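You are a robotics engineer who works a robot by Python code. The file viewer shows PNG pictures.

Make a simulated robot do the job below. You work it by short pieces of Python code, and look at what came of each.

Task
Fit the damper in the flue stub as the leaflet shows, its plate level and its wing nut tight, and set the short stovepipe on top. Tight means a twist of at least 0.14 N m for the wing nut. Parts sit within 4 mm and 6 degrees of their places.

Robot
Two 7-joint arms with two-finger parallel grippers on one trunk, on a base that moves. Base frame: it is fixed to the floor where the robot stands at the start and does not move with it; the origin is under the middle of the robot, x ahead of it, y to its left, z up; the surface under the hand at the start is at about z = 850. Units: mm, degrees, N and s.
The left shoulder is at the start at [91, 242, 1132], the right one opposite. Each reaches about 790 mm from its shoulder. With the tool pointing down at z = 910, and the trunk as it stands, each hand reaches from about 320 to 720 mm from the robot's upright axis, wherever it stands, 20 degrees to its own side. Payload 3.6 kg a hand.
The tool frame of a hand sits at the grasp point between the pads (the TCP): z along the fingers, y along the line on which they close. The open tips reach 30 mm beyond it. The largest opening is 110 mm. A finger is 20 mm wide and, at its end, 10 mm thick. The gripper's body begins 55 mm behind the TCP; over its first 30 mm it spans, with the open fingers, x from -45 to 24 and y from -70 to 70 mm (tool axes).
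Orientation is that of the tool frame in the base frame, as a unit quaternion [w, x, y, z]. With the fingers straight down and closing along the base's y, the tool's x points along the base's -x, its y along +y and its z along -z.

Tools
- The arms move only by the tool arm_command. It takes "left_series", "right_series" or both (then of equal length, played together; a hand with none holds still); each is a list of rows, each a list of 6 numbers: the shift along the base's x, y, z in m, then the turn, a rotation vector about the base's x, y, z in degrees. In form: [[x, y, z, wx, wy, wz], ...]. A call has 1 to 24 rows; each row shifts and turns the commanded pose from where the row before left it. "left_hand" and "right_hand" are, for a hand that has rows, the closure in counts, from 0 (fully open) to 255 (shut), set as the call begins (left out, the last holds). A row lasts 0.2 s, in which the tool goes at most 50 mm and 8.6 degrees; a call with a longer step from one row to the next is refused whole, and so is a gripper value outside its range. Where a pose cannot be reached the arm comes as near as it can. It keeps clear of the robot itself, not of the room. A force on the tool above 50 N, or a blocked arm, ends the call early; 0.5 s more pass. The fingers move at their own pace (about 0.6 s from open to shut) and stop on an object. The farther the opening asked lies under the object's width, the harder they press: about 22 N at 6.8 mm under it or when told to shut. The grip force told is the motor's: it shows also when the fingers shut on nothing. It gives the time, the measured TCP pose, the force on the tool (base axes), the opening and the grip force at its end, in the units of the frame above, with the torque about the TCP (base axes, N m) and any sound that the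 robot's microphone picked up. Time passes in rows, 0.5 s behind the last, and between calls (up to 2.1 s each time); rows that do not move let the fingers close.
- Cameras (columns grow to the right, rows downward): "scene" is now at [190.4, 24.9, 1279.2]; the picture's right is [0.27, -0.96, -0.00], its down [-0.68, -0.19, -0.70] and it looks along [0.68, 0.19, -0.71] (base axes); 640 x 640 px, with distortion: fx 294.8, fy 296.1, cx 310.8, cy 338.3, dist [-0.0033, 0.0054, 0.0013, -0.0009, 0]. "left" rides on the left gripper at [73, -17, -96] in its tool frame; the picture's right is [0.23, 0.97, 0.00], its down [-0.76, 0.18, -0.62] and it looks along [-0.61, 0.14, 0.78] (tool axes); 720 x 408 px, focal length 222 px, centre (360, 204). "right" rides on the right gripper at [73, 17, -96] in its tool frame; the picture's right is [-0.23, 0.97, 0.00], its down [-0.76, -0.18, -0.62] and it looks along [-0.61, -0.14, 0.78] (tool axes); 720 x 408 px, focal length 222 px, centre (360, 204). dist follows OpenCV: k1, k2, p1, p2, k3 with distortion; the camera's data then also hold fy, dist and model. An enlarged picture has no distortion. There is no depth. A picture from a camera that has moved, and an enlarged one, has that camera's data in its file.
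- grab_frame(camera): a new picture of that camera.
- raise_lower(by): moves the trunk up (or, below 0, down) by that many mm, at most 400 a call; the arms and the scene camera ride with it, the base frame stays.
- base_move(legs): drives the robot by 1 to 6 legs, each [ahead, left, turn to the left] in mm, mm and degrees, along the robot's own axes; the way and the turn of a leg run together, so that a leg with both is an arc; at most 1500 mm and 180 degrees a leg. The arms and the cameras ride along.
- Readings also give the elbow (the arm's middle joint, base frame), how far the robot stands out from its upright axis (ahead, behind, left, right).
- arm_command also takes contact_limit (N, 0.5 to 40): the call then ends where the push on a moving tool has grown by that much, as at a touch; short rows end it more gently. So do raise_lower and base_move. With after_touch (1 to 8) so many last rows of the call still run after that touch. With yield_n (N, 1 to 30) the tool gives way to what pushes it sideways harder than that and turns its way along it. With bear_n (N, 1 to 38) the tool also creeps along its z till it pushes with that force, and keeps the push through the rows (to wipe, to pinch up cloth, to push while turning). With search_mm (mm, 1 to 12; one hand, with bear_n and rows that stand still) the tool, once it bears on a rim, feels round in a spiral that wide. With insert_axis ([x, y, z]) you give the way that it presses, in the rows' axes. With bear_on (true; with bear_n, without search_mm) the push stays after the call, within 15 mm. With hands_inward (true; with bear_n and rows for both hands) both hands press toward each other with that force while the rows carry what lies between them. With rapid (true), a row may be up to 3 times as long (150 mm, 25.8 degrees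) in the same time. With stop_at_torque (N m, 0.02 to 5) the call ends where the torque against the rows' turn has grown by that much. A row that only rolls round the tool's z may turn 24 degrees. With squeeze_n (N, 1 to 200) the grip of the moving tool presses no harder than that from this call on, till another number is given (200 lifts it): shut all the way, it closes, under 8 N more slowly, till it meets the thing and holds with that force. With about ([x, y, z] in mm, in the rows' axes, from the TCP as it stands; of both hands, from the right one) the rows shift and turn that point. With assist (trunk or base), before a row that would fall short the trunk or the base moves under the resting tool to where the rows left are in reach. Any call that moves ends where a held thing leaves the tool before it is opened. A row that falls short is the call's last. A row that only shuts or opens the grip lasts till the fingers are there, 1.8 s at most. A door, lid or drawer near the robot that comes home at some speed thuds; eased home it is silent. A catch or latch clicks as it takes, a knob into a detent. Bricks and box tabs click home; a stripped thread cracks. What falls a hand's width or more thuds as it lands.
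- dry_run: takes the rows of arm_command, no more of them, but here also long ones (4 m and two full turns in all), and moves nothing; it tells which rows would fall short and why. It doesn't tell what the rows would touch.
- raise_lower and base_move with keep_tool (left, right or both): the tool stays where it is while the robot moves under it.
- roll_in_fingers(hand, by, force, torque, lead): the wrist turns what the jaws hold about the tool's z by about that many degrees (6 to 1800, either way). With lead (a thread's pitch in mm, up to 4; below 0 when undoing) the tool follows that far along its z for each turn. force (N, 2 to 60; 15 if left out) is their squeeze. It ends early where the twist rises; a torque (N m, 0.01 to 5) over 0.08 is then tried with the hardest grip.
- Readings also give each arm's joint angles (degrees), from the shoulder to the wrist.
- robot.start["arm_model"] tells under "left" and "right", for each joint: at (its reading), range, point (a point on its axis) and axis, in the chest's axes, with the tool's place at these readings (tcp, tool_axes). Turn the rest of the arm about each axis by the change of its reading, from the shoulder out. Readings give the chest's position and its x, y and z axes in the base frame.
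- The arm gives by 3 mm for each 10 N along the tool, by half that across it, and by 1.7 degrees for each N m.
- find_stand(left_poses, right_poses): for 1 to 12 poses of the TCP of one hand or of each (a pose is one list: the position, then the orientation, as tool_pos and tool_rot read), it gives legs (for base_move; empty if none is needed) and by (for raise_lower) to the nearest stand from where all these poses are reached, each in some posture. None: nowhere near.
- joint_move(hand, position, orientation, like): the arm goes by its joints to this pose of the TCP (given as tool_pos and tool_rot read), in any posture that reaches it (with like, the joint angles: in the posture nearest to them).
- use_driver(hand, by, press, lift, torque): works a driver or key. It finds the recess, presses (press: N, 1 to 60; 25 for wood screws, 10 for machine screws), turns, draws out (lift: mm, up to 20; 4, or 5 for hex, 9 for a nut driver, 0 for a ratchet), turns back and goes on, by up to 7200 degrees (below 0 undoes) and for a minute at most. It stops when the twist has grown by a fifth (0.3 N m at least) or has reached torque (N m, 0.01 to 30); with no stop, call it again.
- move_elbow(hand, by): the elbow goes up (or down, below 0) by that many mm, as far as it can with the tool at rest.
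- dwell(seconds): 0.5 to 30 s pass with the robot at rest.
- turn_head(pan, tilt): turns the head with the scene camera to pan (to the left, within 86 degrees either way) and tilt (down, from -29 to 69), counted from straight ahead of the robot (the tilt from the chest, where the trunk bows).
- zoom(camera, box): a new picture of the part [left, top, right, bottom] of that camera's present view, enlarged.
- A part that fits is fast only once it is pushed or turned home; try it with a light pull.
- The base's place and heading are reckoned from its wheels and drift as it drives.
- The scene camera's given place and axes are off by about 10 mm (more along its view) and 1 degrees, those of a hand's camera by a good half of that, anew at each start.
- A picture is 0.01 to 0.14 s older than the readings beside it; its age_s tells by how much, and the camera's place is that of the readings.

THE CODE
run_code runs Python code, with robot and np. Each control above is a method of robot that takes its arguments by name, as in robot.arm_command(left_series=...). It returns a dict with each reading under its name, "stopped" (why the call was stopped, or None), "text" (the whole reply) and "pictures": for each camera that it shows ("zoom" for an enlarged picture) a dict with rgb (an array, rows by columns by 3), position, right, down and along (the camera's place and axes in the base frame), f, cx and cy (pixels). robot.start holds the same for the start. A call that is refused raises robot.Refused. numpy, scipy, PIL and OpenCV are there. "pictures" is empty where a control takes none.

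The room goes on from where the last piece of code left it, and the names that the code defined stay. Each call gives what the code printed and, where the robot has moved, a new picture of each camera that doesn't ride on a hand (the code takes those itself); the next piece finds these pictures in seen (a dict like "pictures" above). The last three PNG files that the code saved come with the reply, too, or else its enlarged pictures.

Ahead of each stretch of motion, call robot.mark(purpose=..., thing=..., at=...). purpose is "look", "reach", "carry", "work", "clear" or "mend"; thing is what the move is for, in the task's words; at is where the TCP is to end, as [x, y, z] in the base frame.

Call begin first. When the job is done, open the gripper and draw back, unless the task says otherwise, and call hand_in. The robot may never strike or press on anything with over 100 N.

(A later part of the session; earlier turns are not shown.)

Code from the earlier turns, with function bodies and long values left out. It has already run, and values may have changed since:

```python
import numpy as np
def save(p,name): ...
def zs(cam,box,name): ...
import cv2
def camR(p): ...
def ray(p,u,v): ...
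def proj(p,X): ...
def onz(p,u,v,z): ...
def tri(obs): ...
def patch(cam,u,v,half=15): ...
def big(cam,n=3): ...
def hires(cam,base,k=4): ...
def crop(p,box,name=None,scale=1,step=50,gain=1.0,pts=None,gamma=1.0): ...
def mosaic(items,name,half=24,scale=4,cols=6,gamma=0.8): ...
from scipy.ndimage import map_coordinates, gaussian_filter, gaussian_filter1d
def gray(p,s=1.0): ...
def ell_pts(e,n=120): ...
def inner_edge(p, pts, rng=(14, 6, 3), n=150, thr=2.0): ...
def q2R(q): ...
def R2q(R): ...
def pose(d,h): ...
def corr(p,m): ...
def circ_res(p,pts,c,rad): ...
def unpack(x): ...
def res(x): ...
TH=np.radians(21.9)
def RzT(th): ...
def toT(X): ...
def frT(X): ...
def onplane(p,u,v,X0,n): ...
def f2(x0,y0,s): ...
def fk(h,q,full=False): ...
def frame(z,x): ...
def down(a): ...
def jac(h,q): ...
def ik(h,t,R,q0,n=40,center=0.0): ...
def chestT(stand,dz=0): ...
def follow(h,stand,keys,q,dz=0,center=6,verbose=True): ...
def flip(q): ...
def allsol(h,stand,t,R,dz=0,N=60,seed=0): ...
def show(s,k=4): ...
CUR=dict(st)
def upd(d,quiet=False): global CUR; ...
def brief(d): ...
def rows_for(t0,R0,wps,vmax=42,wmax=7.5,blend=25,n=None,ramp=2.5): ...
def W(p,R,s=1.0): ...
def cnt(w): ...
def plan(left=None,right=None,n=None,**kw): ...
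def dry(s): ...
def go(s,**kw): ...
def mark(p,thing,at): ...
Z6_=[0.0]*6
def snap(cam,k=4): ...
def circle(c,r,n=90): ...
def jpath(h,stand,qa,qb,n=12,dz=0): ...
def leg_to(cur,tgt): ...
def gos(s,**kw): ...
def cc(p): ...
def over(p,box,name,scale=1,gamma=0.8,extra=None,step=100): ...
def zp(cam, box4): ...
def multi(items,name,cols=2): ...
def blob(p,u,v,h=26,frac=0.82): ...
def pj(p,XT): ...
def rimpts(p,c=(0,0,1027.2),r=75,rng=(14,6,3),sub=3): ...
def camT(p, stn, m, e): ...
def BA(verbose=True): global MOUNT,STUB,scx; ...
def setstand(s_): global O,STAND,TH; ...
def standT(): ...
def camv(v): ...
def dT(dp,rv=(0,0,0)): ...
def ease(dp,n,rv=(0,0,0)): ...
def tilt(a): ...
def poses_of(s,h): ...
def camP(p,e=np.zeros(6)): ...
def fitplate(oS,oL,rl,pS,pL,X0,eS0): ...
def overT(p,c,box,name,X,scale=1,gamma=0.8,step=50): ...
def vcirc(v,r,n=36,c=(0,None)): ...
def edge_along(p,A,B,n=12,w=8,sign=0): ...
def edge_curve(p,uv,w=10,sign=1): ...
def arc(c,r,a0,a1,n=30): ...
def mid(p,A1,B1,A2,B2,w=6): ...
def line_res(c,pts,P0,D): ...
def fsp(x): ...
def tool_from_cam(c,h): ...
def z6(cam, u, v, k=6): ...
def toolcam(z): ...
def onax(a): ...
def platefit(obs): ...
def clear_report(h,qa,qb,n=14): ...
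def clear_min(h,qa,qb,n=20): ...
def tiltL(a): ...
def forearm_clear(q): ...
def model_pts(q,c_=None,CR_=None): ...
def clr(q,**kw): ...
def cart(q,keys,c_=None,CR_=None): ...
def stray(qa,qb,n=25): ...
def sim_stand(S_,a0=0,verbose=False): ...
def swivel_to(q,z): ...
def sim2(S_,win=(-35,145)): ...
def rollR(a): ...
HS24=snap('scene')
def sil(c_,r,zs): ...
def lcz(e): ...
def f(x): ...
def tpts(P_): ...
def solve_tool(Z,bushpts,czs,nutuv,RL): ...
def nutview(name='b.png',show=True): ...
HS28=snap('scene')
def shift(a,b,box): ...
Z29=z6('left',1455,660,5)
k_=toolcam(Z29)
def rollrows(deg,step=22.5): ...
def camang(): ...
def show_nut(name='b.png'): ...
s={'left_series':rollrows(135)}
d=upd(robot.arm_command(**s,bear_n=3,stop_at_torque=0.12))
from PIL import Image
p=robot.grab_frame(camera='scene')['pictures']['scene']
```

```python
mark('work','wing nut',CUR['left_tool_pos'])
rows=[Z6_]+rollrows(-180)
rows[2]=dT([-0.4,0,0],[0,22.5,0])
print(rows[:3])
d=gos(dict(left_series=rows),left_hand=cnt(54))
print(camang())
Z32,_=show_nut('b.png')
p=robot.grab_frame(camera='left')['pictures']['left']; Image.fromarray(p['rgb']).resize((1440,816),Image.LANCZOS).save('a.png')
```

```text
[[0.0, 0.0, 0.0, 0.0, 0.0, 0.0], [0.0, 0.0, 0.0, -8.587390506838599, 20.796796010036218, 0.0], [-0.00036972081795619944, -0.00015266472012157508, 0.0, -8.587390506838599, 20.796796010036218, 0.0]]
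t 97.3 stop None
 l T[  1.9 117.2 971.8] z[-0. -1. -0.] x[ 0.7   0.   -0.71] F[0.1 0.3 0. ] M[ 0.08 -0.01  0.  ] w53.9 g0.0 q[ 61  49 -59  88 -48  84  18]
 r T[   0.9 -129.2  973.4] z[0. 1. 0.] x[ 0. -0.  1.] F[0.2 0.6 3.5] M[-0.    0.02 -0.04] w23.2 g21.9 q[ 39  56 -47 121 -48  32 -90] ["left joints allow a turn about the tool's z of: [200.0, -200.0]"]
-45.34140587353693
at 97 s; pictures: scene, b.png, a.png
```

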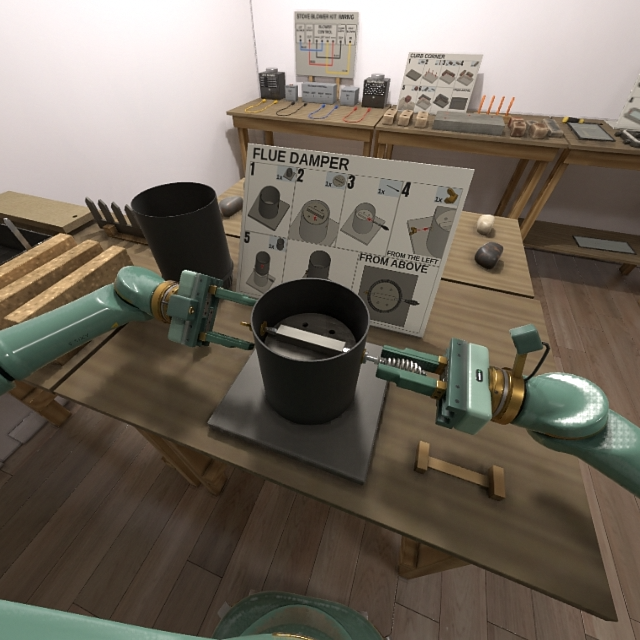

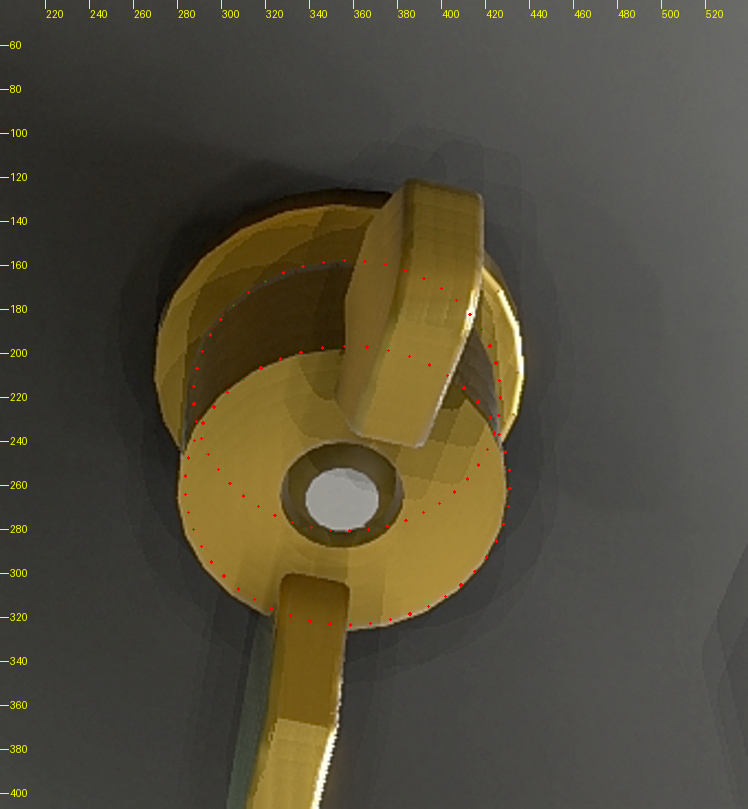

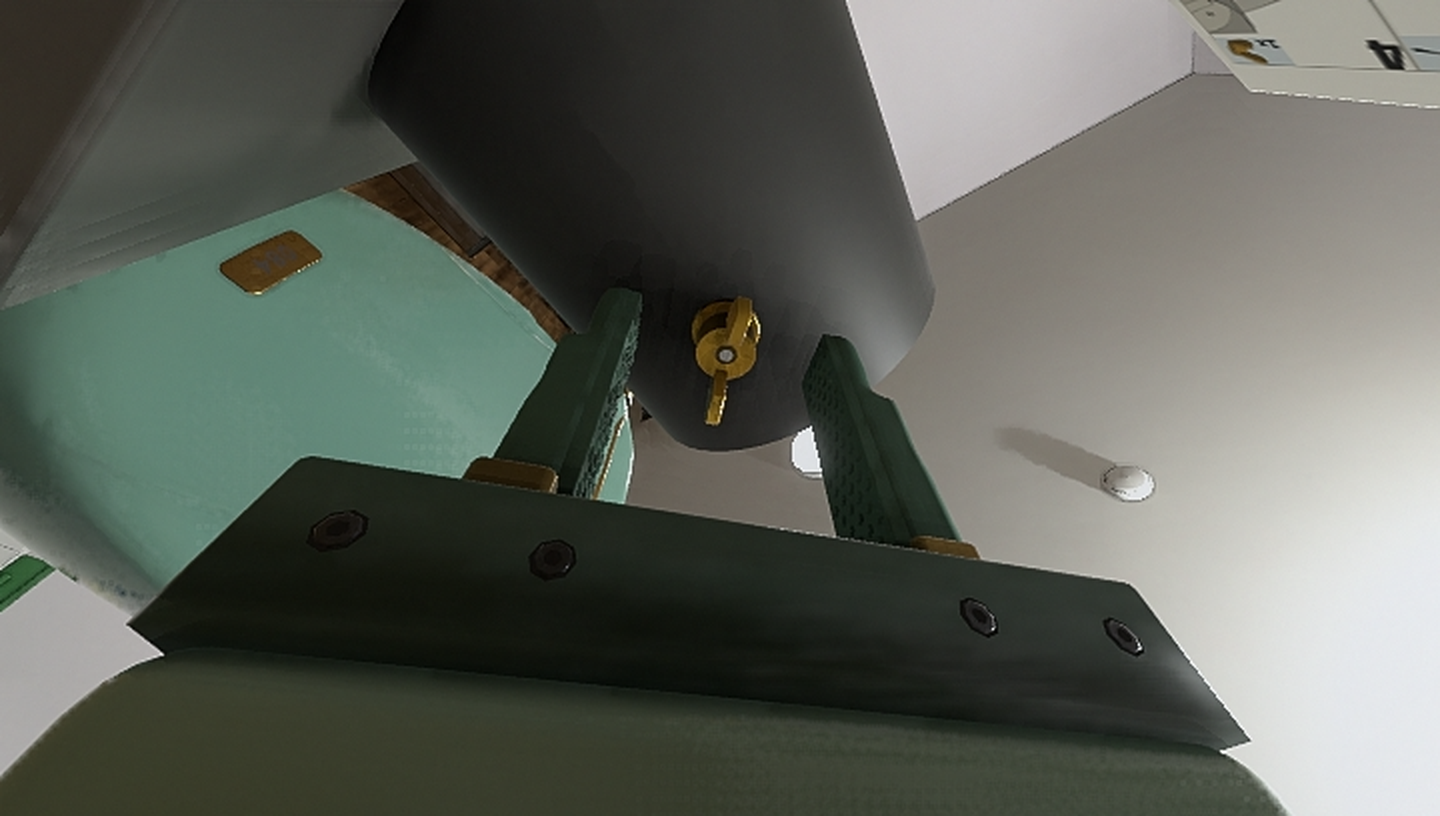

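```python
mark('work','wing nut',CUR['left_tool_pos'])
d=gos(dict(left_series=[Z6_]+rollrows(180)),left_hand=255,bear_n=3,stop_at_torque=0.12)
print(camang())
Z33,_=show_nut('b.png')
```

```text
t 100.4 stop None
 l T[  0.6 116.4 971.7] z[-0. -1. -0.] x[-0.71 -0.    0.71] F[0.1 2.4 0.3] M[0.13 0.03 0.01] w17.1 g22.3 q[  46   40  -33   88  -70   94 -153]
 r T[   1.  -129.4  973.2] z[-0.  1.  0.] x[ 0. -0.  1.] F[-1.4 -1.4  2.2] M[-0.03 -0.01  0.02] w23.2 g22.4 q[ 39  56 -47 121 -48  32 -90] ["left joints allow a turn about the tool's z of: [20.0, -360.0]"]
134.90080776681964
at 100 s; pictures: scene, b.png
```

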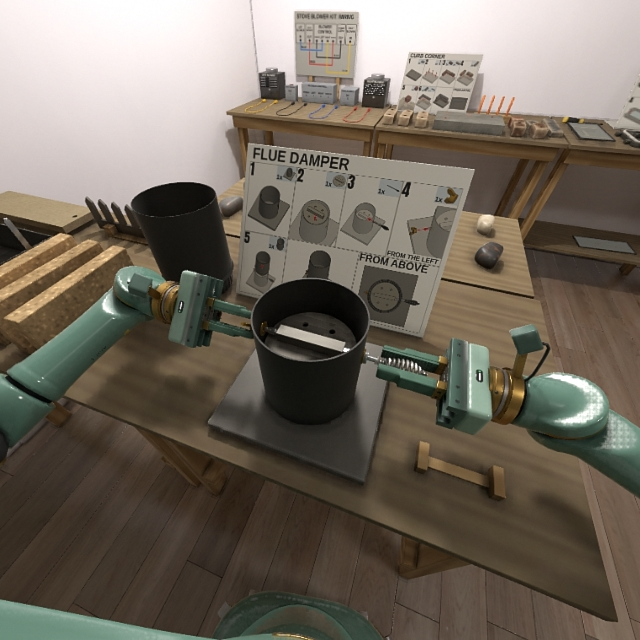

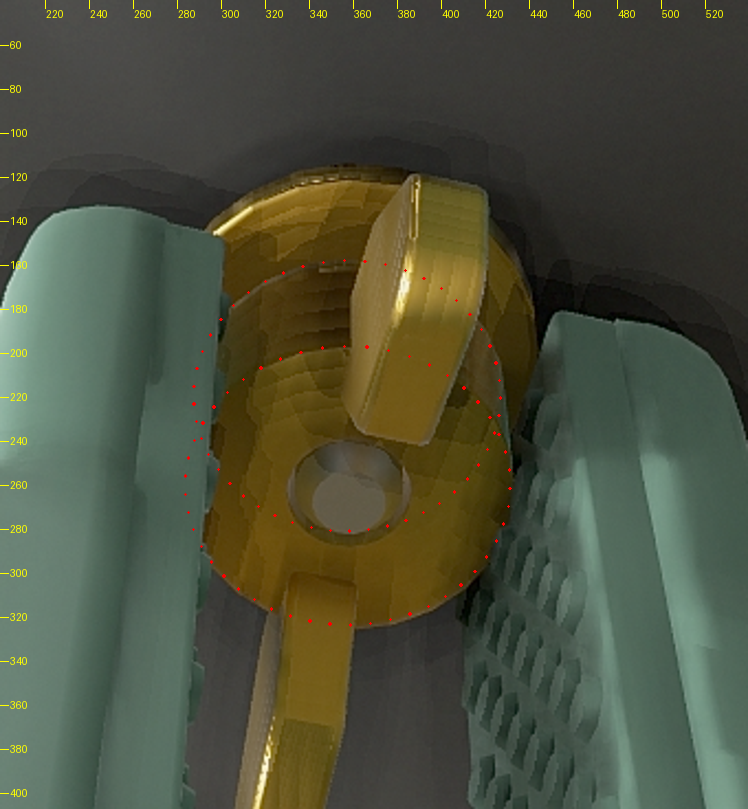

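```python
ZN=[]
def stroke(tq=0.12):
    back=camang()+45
    back=180 if abs(back-180)<3 else back
    d=gos(dict(left_series=[Z6_]+rollrows(-back)),left_hand=cnt(54))
    if d is None or d['stopped']: return d
    Za,_=show_nut('a.png')
    d=gos(dict(left_series=[Z6_]+rollrows(180)),left_hand=255,bear_n=3,stop_at_torque=tq)
    Zb,_=show_nut('b.png'); ZN.append((Za,Zb))
    return d
mark('work','wing nut',CUR['left_tool_pos'])
for i in range(3):
    d=stroke()
    if d is None or d['stopped']: break
print(camang())
```

```text
t 102.9 stop None
 l T[  1.7 116.  971.7] z[ 0. -1. -0.] x[ 0.7   0.   -0.71] F[ 0.5  0.5 -0.4] M[-0.04 -0.02 -0.03] w54.0 g0.1 q[ 59  49 -56  88 -50  84  20]
 r T[   1.  -129.3  973.2] z[0. 1. 0.] x[ 0. -0.  1.] F[-0.6 -0.3  3.3] M[-0.   -0.01 -0.03] w23.2 g22.4 q[ 39  56 -47 121 -48  32 -90] ["left joints allow a turn about the tool's z of: [200.0, -200.0]"]
t 106.0 stop None
 l T[  0.6 114.1 971.3] z[-0. -1. -0.] x[-0.7  -0.    0.71] F[-3.6  2.7  0.2] M[ 0.04  0.05 -0.02] w16.8 g21.8 q[  46   39  -32   88  -72   94 -152]
 r T[   1.  -129.5  973.2] z[-0.    1.    0.01] x[ 0.   -0.01  1.  ] F[-0.1 -2.9  0.3] M[-0.05 -0.03 -0.01] w22.8 g21.9 q[ 39  56 -47 121 -48  32 -90] ["left joints allow a turn about the tool's z of: [20.0, -360.0]"]
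t 109.1 stop None
 l T[  1.  113.2 970.9] z[-0. -1. -0.] x[ 0.7   0.   -0.71] F[ 0.1 -0.5  0.3] M[-0.01 -0.02 -0.03] w53.9 g0.1 q[ 58  48 -54  88 -51  84  20]
 r T[   1.  -129.3  973.2] z[0. 1. 0.] x[ 0. -0.  1.] F[-0.1 -1.3  1.7] M[-0.01  0.01 -0.05] w22.8 g21.9 q[ 39  56 -47 121 -48  32 -90] ["left joints allow a turn about the tool's z of: [200.0, -200.0]"]
t 112.2 stop None
 l T[  1.4 114.1 971.4] z[-0.   -1.    0.01] x[-0.7   0.01  0.71] F[-1.3  2.7  3. ] M[-0.03  0.05 -0.09] w17.3 g21.8 q[  46   38  -32   88  -72   94 -152]
 r T[   0.9 -129.4  973.2] z[0.   1.   0.01] x[ 0.   -0.01  1.  ] F[ 1.1 -1.6  0.7] M[-0.01 -0.02 -0.09] w22.8 g22.5 q[ 38  56 -47 121 -48  32 -90] ["left joints allow a turn about the tool's z of: [20.0, -360.0]"]
t 115.2 stop None
 l T[  0.6 112.6 970.8] z[-0. -1.  0.] x[ 0.7  -0.   -0.71] F[-0.8 -0.6  0.2] M[-0.01 -0.03  0.  ] w53.8 g0.1 q[ 57  48 -53  88 -52  84  21]
 r T[   1.  -129.3  973.2] z[0. 1. 0.] x[ 0.01 -0.    1.  ] F[ 0.9 -0.4  2. ] M[ 0.04 -0.01 -0.05] w22.8 g22.4 q[ 39  56 -47 121 -48  32 -90] ["left joints allow a turn about the tool's z of: [200.0, -200.0]"]
t 118.2 stop None
 l T[  2.1 112.1 972. ] z[ 0. -1.  0.] x[-0.71  0.    0.71] F[-1.5  2.4 -0.7] M[ 0.03  0.02 -0.06] w16.8 g22.2 q[  46   38  -31   88  -72   94 -152]
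 r T[   0.9 -129.4  973.2] z[0.   1.   0.01] x[ 0.   -0.01  1.  ] F[-0.  -2.7  0.5] M[ 0.01 -0.04 -0.09] w22.8 g21.6 q[ 38  56 -47 121 -48  32 -90] ["left joints allow a turn about the tool's z of: [20.0, -360.0]"]
134.8717332279944
at 118 s; pictures: scene, a.png, b.png
```

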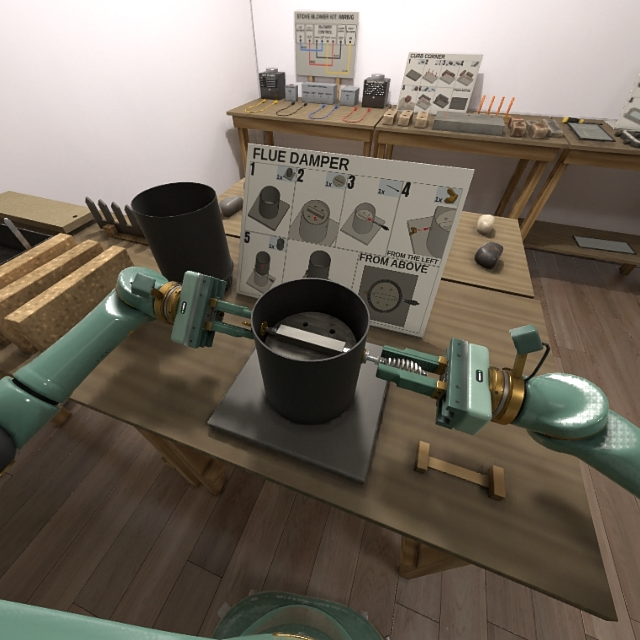

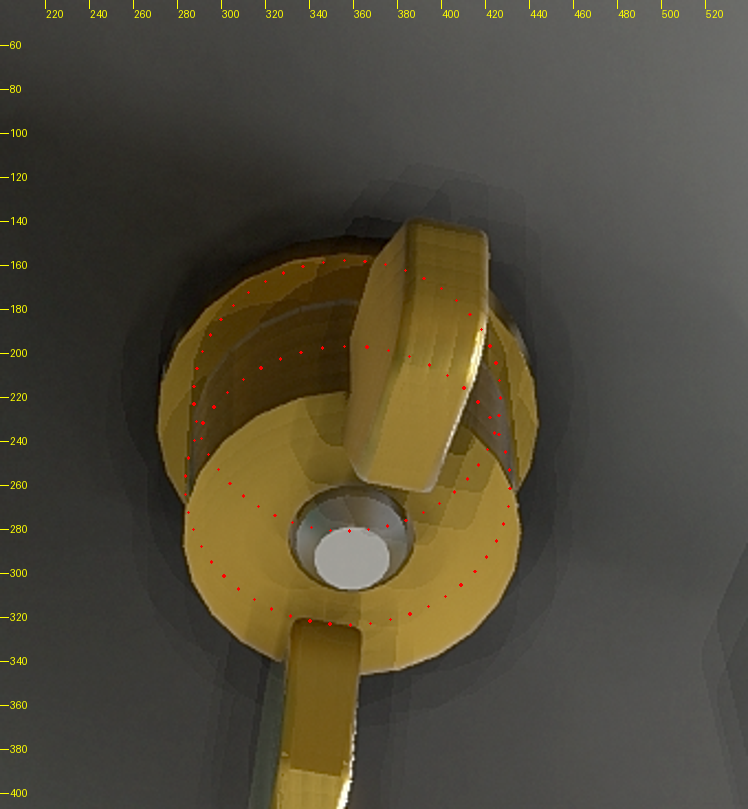

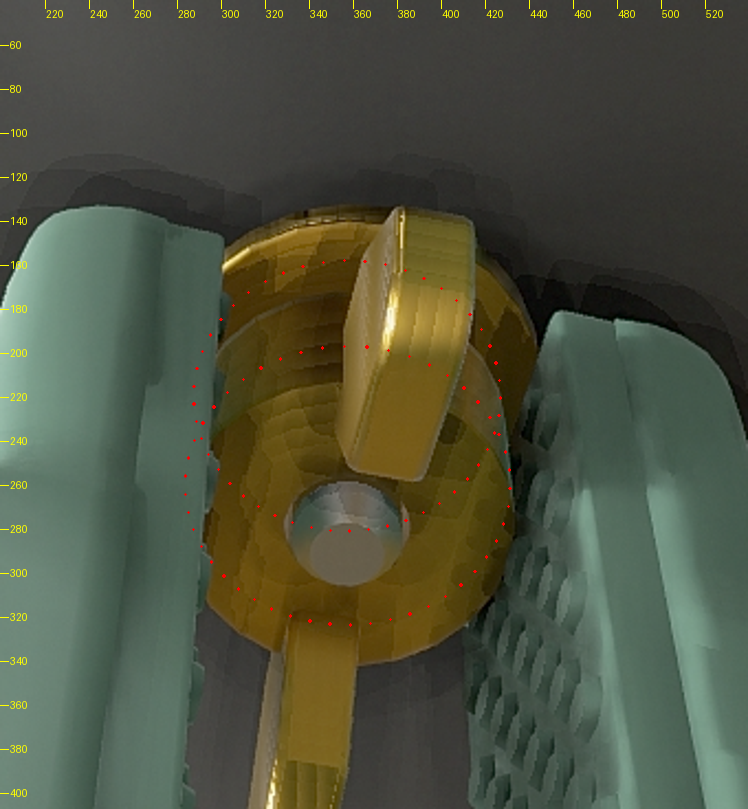

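```python
from scipy.optimize import least_squares
def px(l): return np.array([[200+x/2.2-0.5,40+y/2.2-0.5] for x,y in l])
def fitc(Z,pts,cx,cy,r=None,dep=None):
    k_=toolcam(Z)
    def res(x):
        P=proj(k_,circle([cx,cy,x[0]],x[1] if r is None else r,720))
        return [np.min(np.linalg.norm(P-p,axis=1)) for p in pts]
    so=least_squares(res,[25,10]); return so.x,np.sqrt(np.mean(so.fun**2))
Za,Zb=ZN[-1]
k_=toolcam(Za)
top=px([(184,530),(350,392),(520,530),(370,673),(240,640),(230,440),(480,630)])
def res(x):
    P=proj(k_,circle([x[0],x[1],x[2]],9,1440)); return [np.min(np.linalg.norm(P-p,axis=1)) for p in top]
so=least_squares(res,[0,0,20]); print('boss top',so.x,so.fun)
cx,cy=so.x[:2]
print('nut face',fitc(Za,px([(345,300),(260,322),(215,370)]),cx,cy,r=9))
print('bush face',fitc(Za,px([(345,255),(158,430),(537,420),(230,297),(180,495),(510,330)]),cx,cy))
crop(Za,[250,120,460,360],'a.png',4,step=10,gamma=0.6)
crop(Zb,[250,120,460,360],'b.png',4,step=10,gamma=0.6)
```

```text
boss top [-0.21  0.18 17.87] [0.55 0.23 0.4  1.1  0.09 0.56 1.12]
nut face (array([28.14, 10.  ]), np.float64(0.7725159039072625))
bush face (array([29.43, 10.88]), np.float64(1.2521194003258607))
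at 118 s; pictures: a.png, b.png
```

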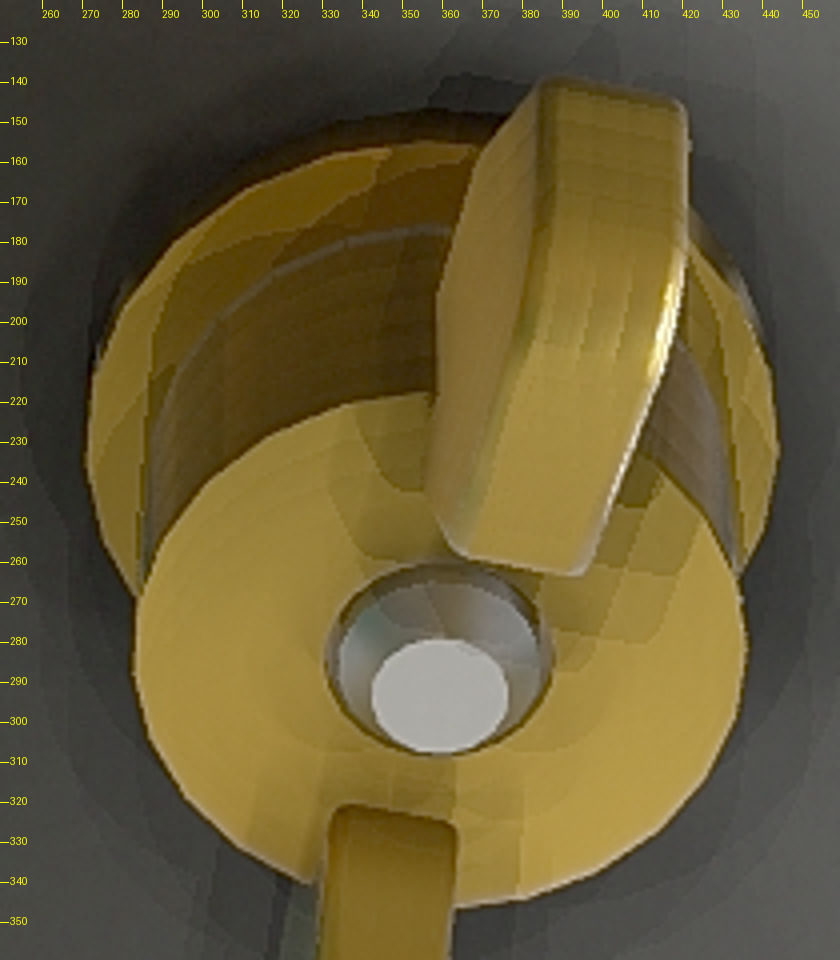

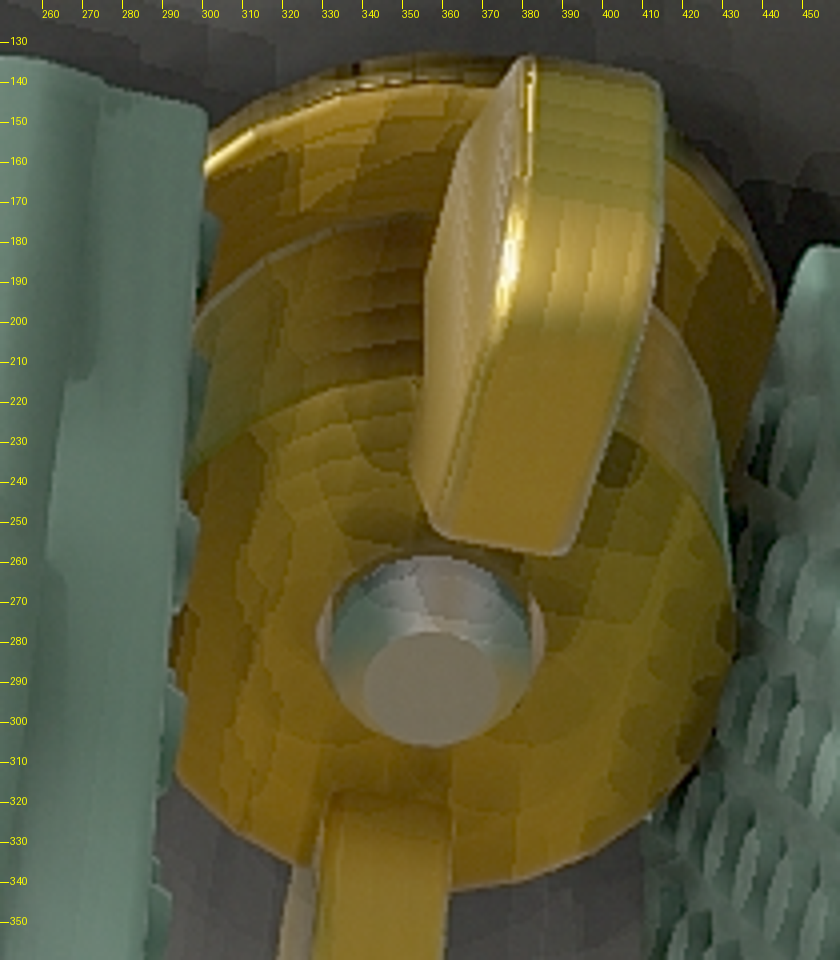

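```python
def rollfeed(deg,dv,step=22.5,du=0,dz=0):
    n=int(np.ceil(abs(deg)/step-1e-6)); return [dT([du/n,dv/n,dz/n],[0,-deg/n,0])]*n
def stroke(tq=0.12,dv=0,step=22.5,du=0,dz=0):
    back=camang()+45
    back=180 if abs(back-180)<3 else back
    d=gos(dict(left_series=[Z6_]+rollfeed(-back,dv,du=du,dz=dz)),left_hand=cnt(54))
    if d is None or d['stopped']: return d
    Za,_=show_nut('a.png')
    d=gos(dict(left_series=[Z6_]+rollfeed(180,-0.5,step)),left_hand=255,stop_at_torque=tq)
    Zb,_=show_nut('b.png'); ZN.append((Za,Zb))
    return d
mark('work','wing nut',CUR['left_tool_pos'])
for i in range(3):
    d=stroke(dv=5 if i==0 else 0)
    if d is None or d['stopped']: break
print(camang())
```

```text
t 120.7 stop None
 l T[  1.5 117.  971.2] z[ 0. -1.  0.] x[ 0.7   0.   -0.71] F[0.7 0.3 0.1] M[-0.02  0.01  0.03] w54.1 g0.0 q[ 57  48 -53  88 -53  85  21]
 r T[   1.  -129.3  973.2] z[-0.  1.  0.] x[ 0.01 -0.    1.  ] F[ 0.5 -0.7  0.6] M[0.02 0.02 0.  ] w22.8 g22.2 q[ 39  56 -47 121 -48  32 -90] ["left joints allow a turn about the tool's z of: [200.0, -200.0]"]
t 123.1 stop None
 l T[  0.3 115.8 971.4] z[-0.01 -1.    0.  ] x[-0.71  0.    0.71] F[-2.1  1.7  1.7] M[-0.03  0.02 -0.05] w17.1 g22.8 q[  46   38  -31   88  -73   95 -152]
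 r T[   0.8 -129.3  973.2] z[0.   1.   0.01] x[ 0.   -0.01  1.  ] F[-0.3 -0.1  1.2] M[ 0.03 -0.   -0.04] w22.8 g21.8 q[ 38  56 -47 121 -48  32 -90] ["left joints allow a turn about the tool's z of: [20.0, -360.0]"]
t 125.6 stop None
 l T[  1.9 116.9 970.9] z[ 0. -1.  0.] x[ 0.7  -0.   -0.71] F[-0.7 -1.2 -0.8] M[ 0.    0.   -0.02] w54.1 g0.1 q[ 56  48 -52  88 -53  85  21]
 r T[   1.1 -129.2  973.2] z[-0.  1.  0.] x[ 0.01 -0.    1.  ] F[-0.1 -1.   1.9] M[-0.02 -0.01  0.  ] w22.8 g22.3 q[ 39  56 -47 121 -48  32 -90] ["left joints allow a turn about the tool's z of: [200.0, -200.0]"]
t 128.2 stop None
 l T[  1.2 115.7 971.6] z[ 0. -1. -0.] x[-0.71 -0.    0.71] F[ 0.5  2.2 -0.5] M[0.05 0.01 0.  ] w16.1 g22.0 q[  45   38  -31   88  -73   95 -152]
 r T[   1.  -129.3  973.2] z[-0.  1.  0.] x[ 0. -0.  1.] F[-0.2 -1.3  1. ] M[ 0.02 -0.01  0.  ] w22.8 g22.1 q[ 39  56 -47 121 -48  32 -90] ["left joints allow a turn about the tool's z of: [20.0, -360.0]"]
t 130.7 stop None
 l T[  1.1 115.5 971.4] z[-0. -1.  0.] x[ 0.7  -0.   -0.71] F[-0.  -0.1  0.5] M[ 0.02  0.   -0.01] w54.0 g0.0 q[ 56  47 -52  88 -53  85  21]
 r T[   0.9 -129.2  973.2] z[-0.  1.  0.] x[ 0.01 -0.    1.  ] F[ 0.2 -0.4  1.6] M[0.   0.01 0.03] w22.8 g22.4 q[ 39  56 -47 121 -48  32 -90] ["left joints allow a turn about the tool's z of: [200.0, -200.0]"]
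t 133.5 stop None
 l T[ -0.9 114.3 972.8] z[-0.01 -1.    0.01] x[-0.71  0.01  0.7 ] F[-3.1  0.4  2.9] M[-0.04  0.04 -0.12] w15.9 g21.4 q[  45   38  -30   88  -73   95 -152]
 r T[   0.6 -129.2  973.2] z[0. 1. 0.] x[ 0. -0.  1.] F[-0.7 -0.1 -0.2] M[ 0.06 -0.03 -0.15] w22.8 g22.4 q[ 38  56 -47 121 -48  31 -90] ["left joints allow a turn about the tool's z of: [20.0, -360.0]"]
135.20228191764923
at 134 s; pictures: scene, a.png, b.png
```

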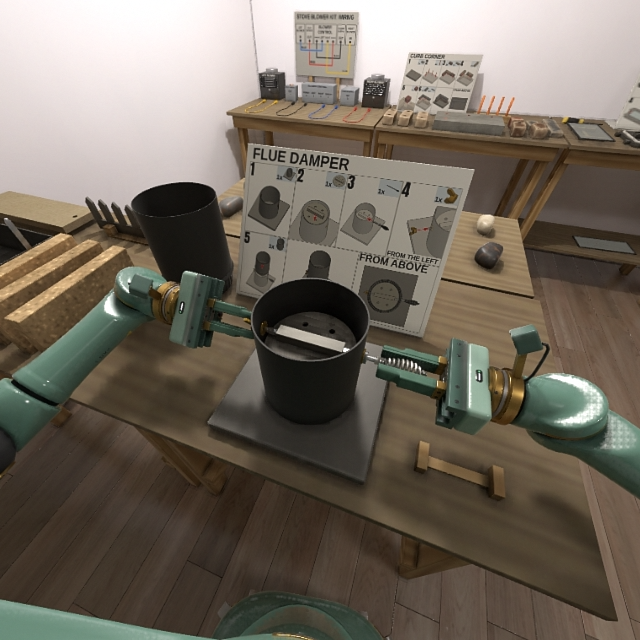

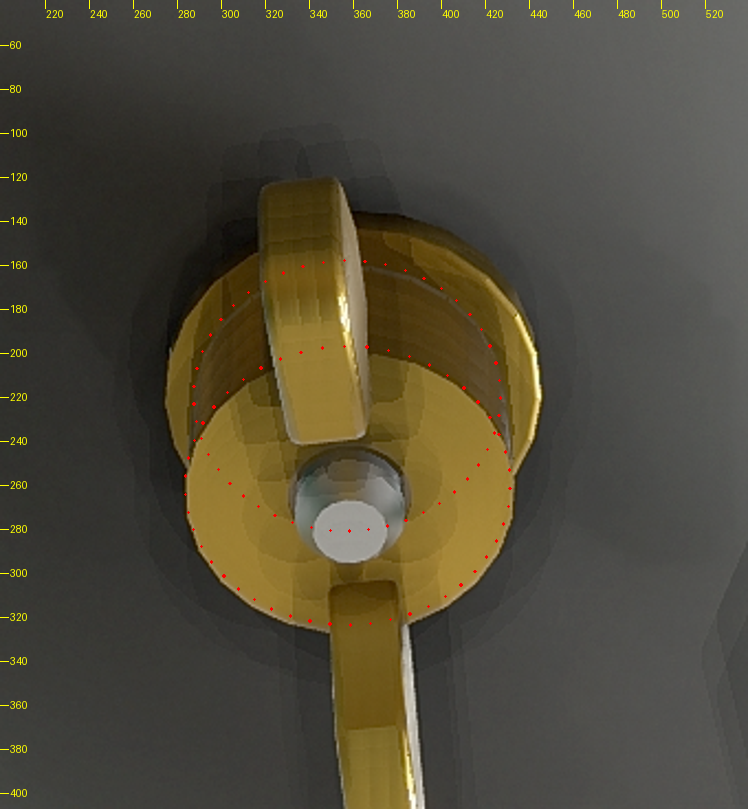

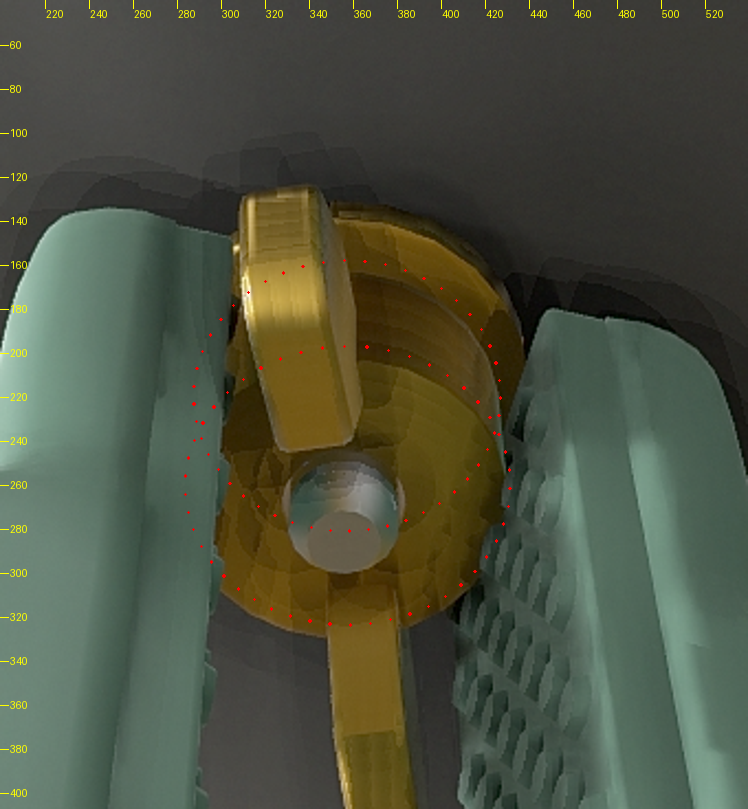

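```python
ims=[crop(Z,[250,100,470,400],None,1.6,step=20,gamma=0.7) for pr in ZN[-4:] for Z in pr]
w,h=ims[0].size
M=Image.new('RGB',(w*4,h*2))
for i,im in enumerate(ims): M.paste(im,((i//2)*w,(i%2)*h))
M.save('a.png')
Za,Zb=ZN[-1]
crop(Za,[250,110,460,350],'b.png',4,step=10,gamma=0.6)
crop(Zb,[250,110,460,350],'c.png',4,step=10,gamma=0.6)
print(d['text'])
```

```text
time_s: 133.5
left_tool_pos: [414.7, 123.0, 972.8]
left_tool_rot: [0.139, 0.389, -0.588, 0.695]
left_ft_force: [-3.0, -0.8, 2.9]
left_moment: [-0.05, 0.02, -0.12]
left_grip_width: 15.9
left_gripper_force: 21.4
left_joint angles: [45.2, 38.0, -30.5, 88.0, -73.0, 95.1, -152.4]
left_elbow: [68.2, 220.0, 931.7]
right_tool_pos: [509.1, -101.5, 973.2]
right_tool_rot: [0.589, -0.394, -0.586, -0.394]
right_ft_force: [-0.6, -0.4, -0.2]
right_moment: [0.07, 0.0, -0.15]
right_grip_width: 22.8
right_gripper_force: 22.4
right_joint angles: [38.5, 55.9, -46.8, 120.9, -47.7, 31.4, -90.2]
right_elbow: [534.5, -564.9, 968.6]
left joints allow a turn about the tool's z of: [20.0, -360.0]
trunk travel left (down, up): [-248.0, 515.0]
robot x, y, heading: [96.8, -270.2, 34.1]
stands out: [579.0, 316.0, 499.0, 564.0]
chest position: [153.5, -230.5, 1135.2]
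chest axes: [[0.8102, 0.5519, -0.1974], [-0.563, 0.8265, -0.0001], [0.1631, 0.1112, 0.9803]]
head pan, tilt: [8.0, 48.1]
at 134 s; pictures: a.png, b.png, c.png
```

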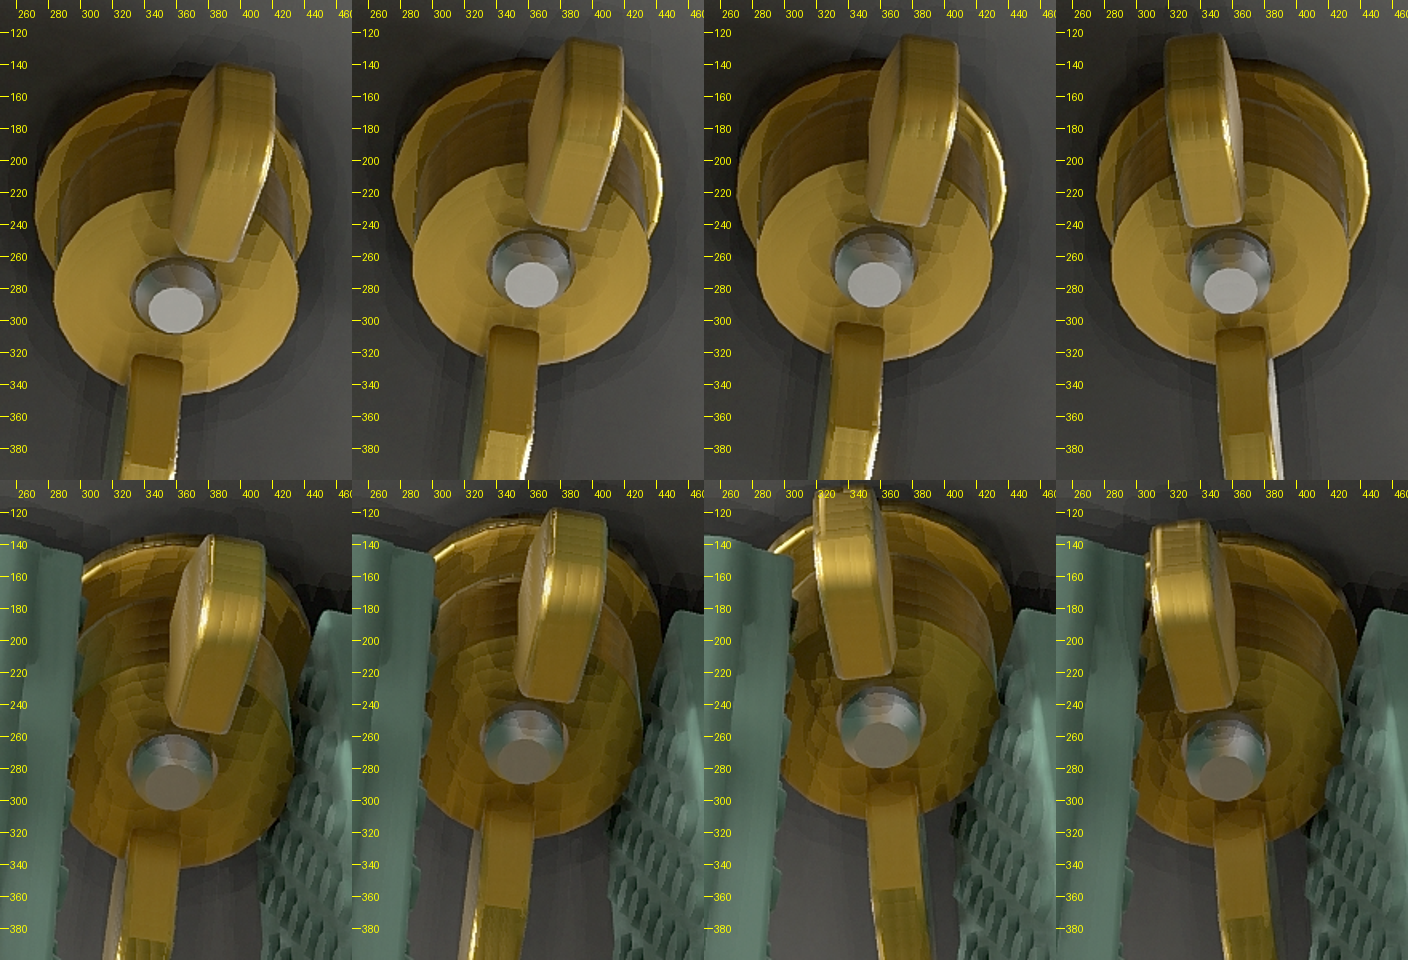

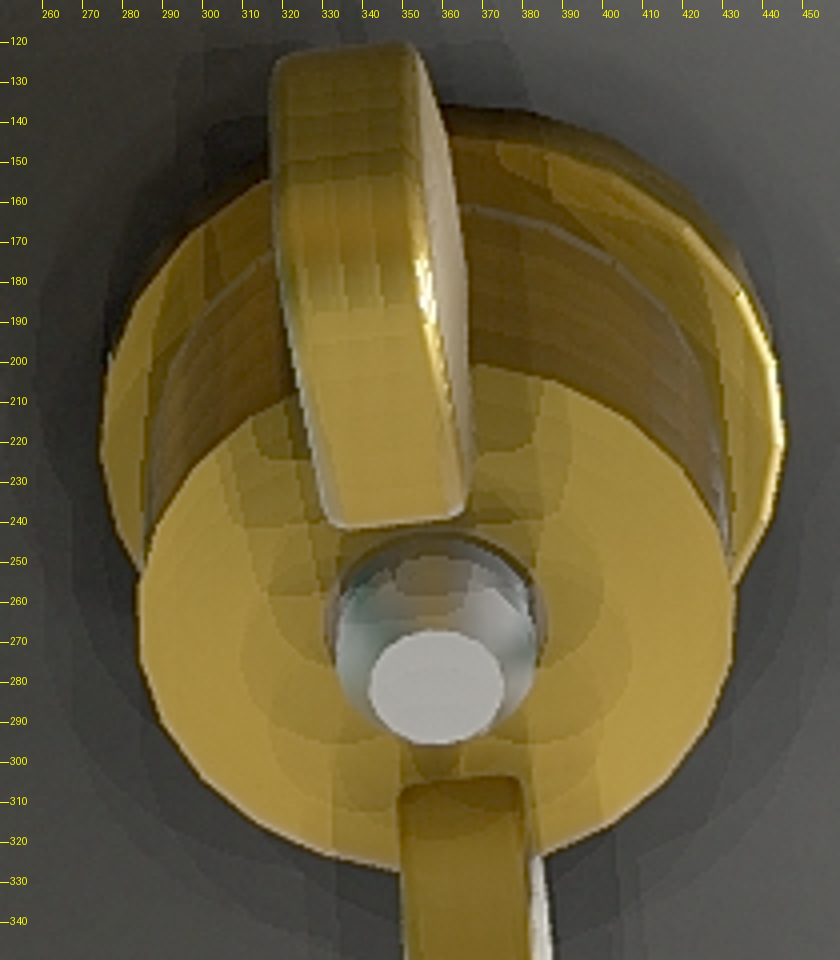

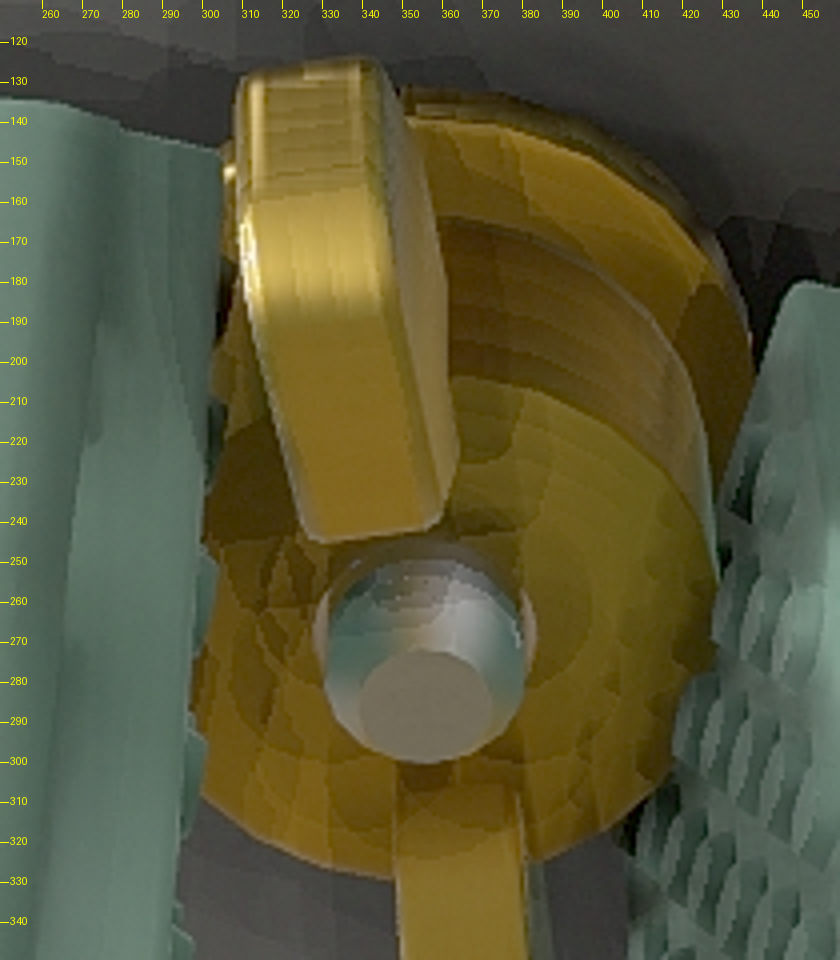

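```python
def stroke(tq=0.12,dv=0,step=22.5,du=0,dz=0,deg=180):
    back=camang()+45
    back=180 if abs(back-180)<3 else back
    d=gos(dict(left_series=[Z6_]+rollfeed(-back,dv,du=du,dz=dz)),left_hand=cnt(54))
    if d is None or d['stopped']: return d
    Za,_=show_nut('a.png')
    d=gos(dict(left_series=[Z6_,Z6_]+rollfeed(deg,-0.5*deg/180,step)),left_hand=255,stop_at_torque=tq)
    Zb,_=show_nut('b.png'); ZN.append((Za,Zb))
    return d
mark('work','wing nut',CUR['left_tool_pos'])
d=stroke(step=15,dv=0)
print(camang())
```

```text
t 136.4 stop None
 l T[ -0.6 114.  972.3] z[ 0. -1. -0.] x[ 0.7   0.   -0.71] F[ 0.5 -0.2  0.1] M[0.06 0.02 0.03] w54.0 g0.0 q[ 56  48 -52  88 -53  84  22]
 r T[   1.1 -129.2  973.2] z[-0.  1.  0.] x[ 0.01 -0.    1.  ] F[ 1.5 -0.2  1.4] M[ 0.01 -0.    0.03] w22.8 g21.9 q[ 39  56 -47 121 -48  32 -90] ["left joints allow a turn about the tool's z of: [200.0, -200.0]"]
t 138.8 stop stopped in row 8 (left hand): the torque grew by the amount asked; the commanded pose is now the measured one
 l T[  1.2 114.3 970.1] z[-0.01 -1.    0.  ] x[ 0.97 -0.    0.25] F[-0.6  0.6  2.1] M[-0.04 -0.15 -0.03] w16.3 g22.0 q[ 51  44 -43  88 -61  88 -35]
 r T[  -0.2 -129.7  971.3] z[0. 1. 0.] x[ 0.01 -0.    1.  ] F[-1.4 -0.2  1.1] M[ 0.01  0.15 -0.01] w22.7 g22.0 q[ 39  56 -47 121 -48  32 -90] ["left joints allow a turn about the tool's z of: [140.0, -260.0]", 'stopped in row 8 (left hand): the torque grew by the amount asked; the commanded pose is now the measured one']
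14.355450081642529
at 139 s; pictures: scene, a.png, b.png
```

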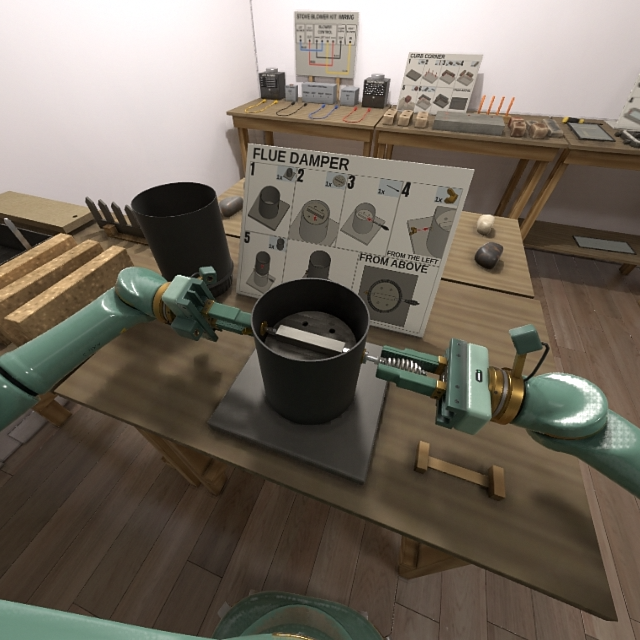

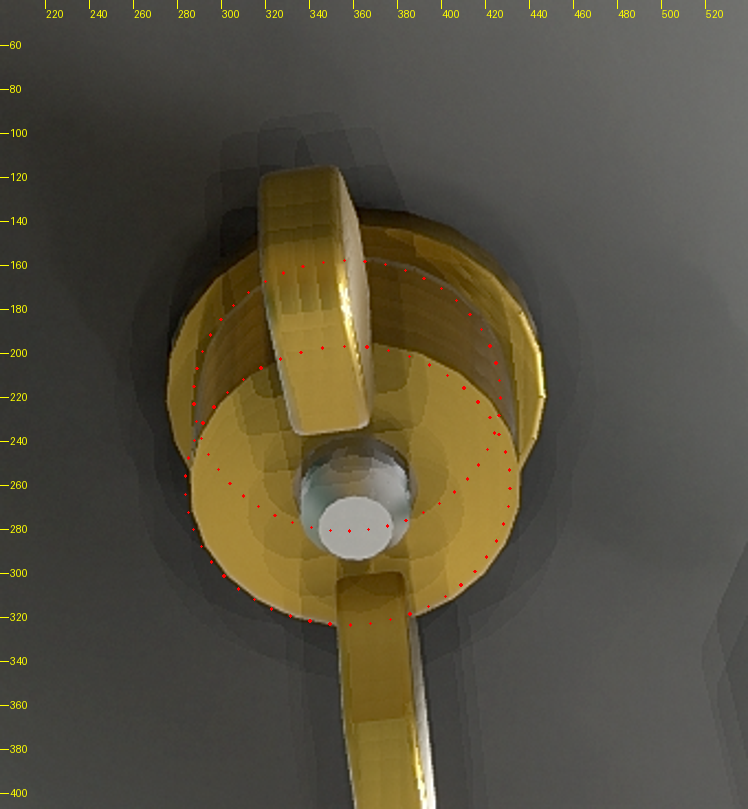

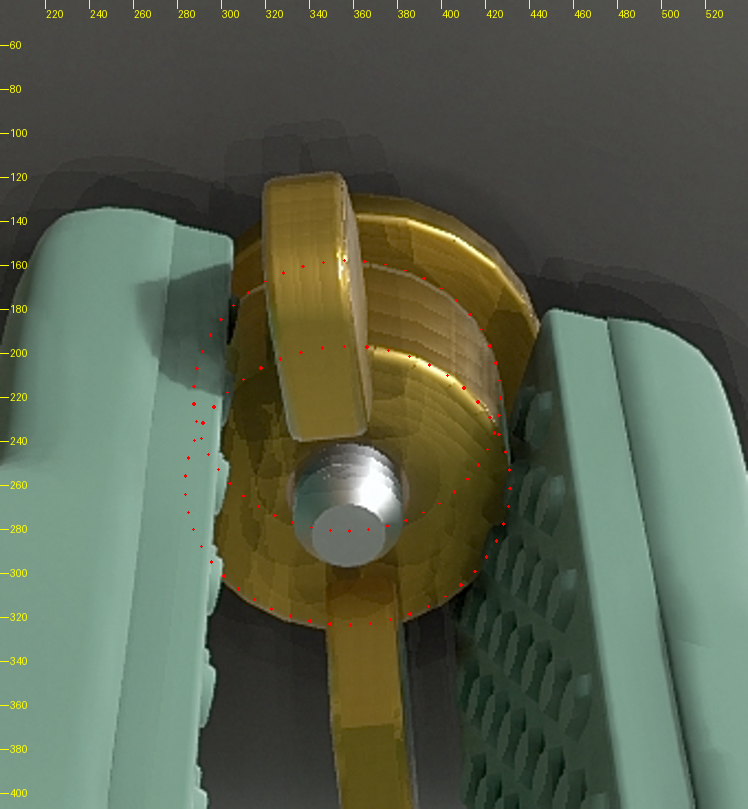

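```python
mark('work','wing nut',CUR['left_tool_pos'])
d=gos(dict(left_series=rollfeed(9,0,1.5)+[Z6_]*3),stop_at_torque=0.42)
print(camang()); print(d['text'])
Z40,_=show_nut('b.png')
```

```text
t 141.5 stop None
 l T[  1.7 114.3 970.2] z[-0.   -1.    0.01] x[ 0.93 -0.    0.38] F[-0.3 -0.6  2.3] M[ 0.01  0.22 -0.01] w16.3 g22.3 q[ 51  43 -42  88 -62  89 -43]
 r T[   0.1 -129.7  971.3] z[0. 1. 0.] x[-0.01 -0.    1.  ] F[0.1 0.8 0. ] M[-0.05 -0.17  0.01] w22.7 g22.0 q[ 39  56 -47 121 -48  32 -91] ["left joints allow a turn about the tool's z of: [130.0, -270.0]"]
22.377534506951445
time_s: 141.5
left_tool_pos: [417.1, 124.0, 970.2]
left_tool_rot: [0.656, 0.705, -0.001, 0.269]
left_ft_force: [0.0, -0.7, 2.3]
left_mean force: [-0.41, -0.41, 2.35]
left_moment: [-0.08, 0.21, -0.01]
left_grip_width: 16.3
left_gripper_force: 22.3
left_joint angles: [50.6, 43.4, -41.7, 87.8, -62.0, 89.1, -43.1]
left_elbow: [58.1, 239.4, 960.7]
right_tool_pos: [508.8, -102.1, 971.3]
right_tool_rot: [-0.587, 0.391, 0.588, 0.396]
right_ft_force: [-0.2, 0.8, 0.0]
right_mean force: [-0.34, -0.25, 0.1]
right_moment: [0.02, -0.18, 0.01]
right_grip_width: 22.7
right_gripper_force: 22.0
right_joint angles: [38.6, 55.7, -46.8, 120.7, -47.9, 31.8, -90.8]
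right_elbow: [532.4, -565.0, 971.6]
left joints allow a turn about the tool's z of: [130.0, -270.0]
trunk travel left (down, up): [-249.0, 515.0]
robot x, y, heading: [96.9, -270.2, 34.1]
stands out: [608.0, 316.0, 520.0, 564.0]
chest position: [153.9, -230.3, 1135.1]
chest axes: [[0.8101, 0.5519, -0.1977], [-0.563, 0.8265, 0.0], [0.1634, 0.1113, 0.9803]]
head pan, tilt: [8.0, 48.1]
at 142 s; pictures: scene, b.png
```

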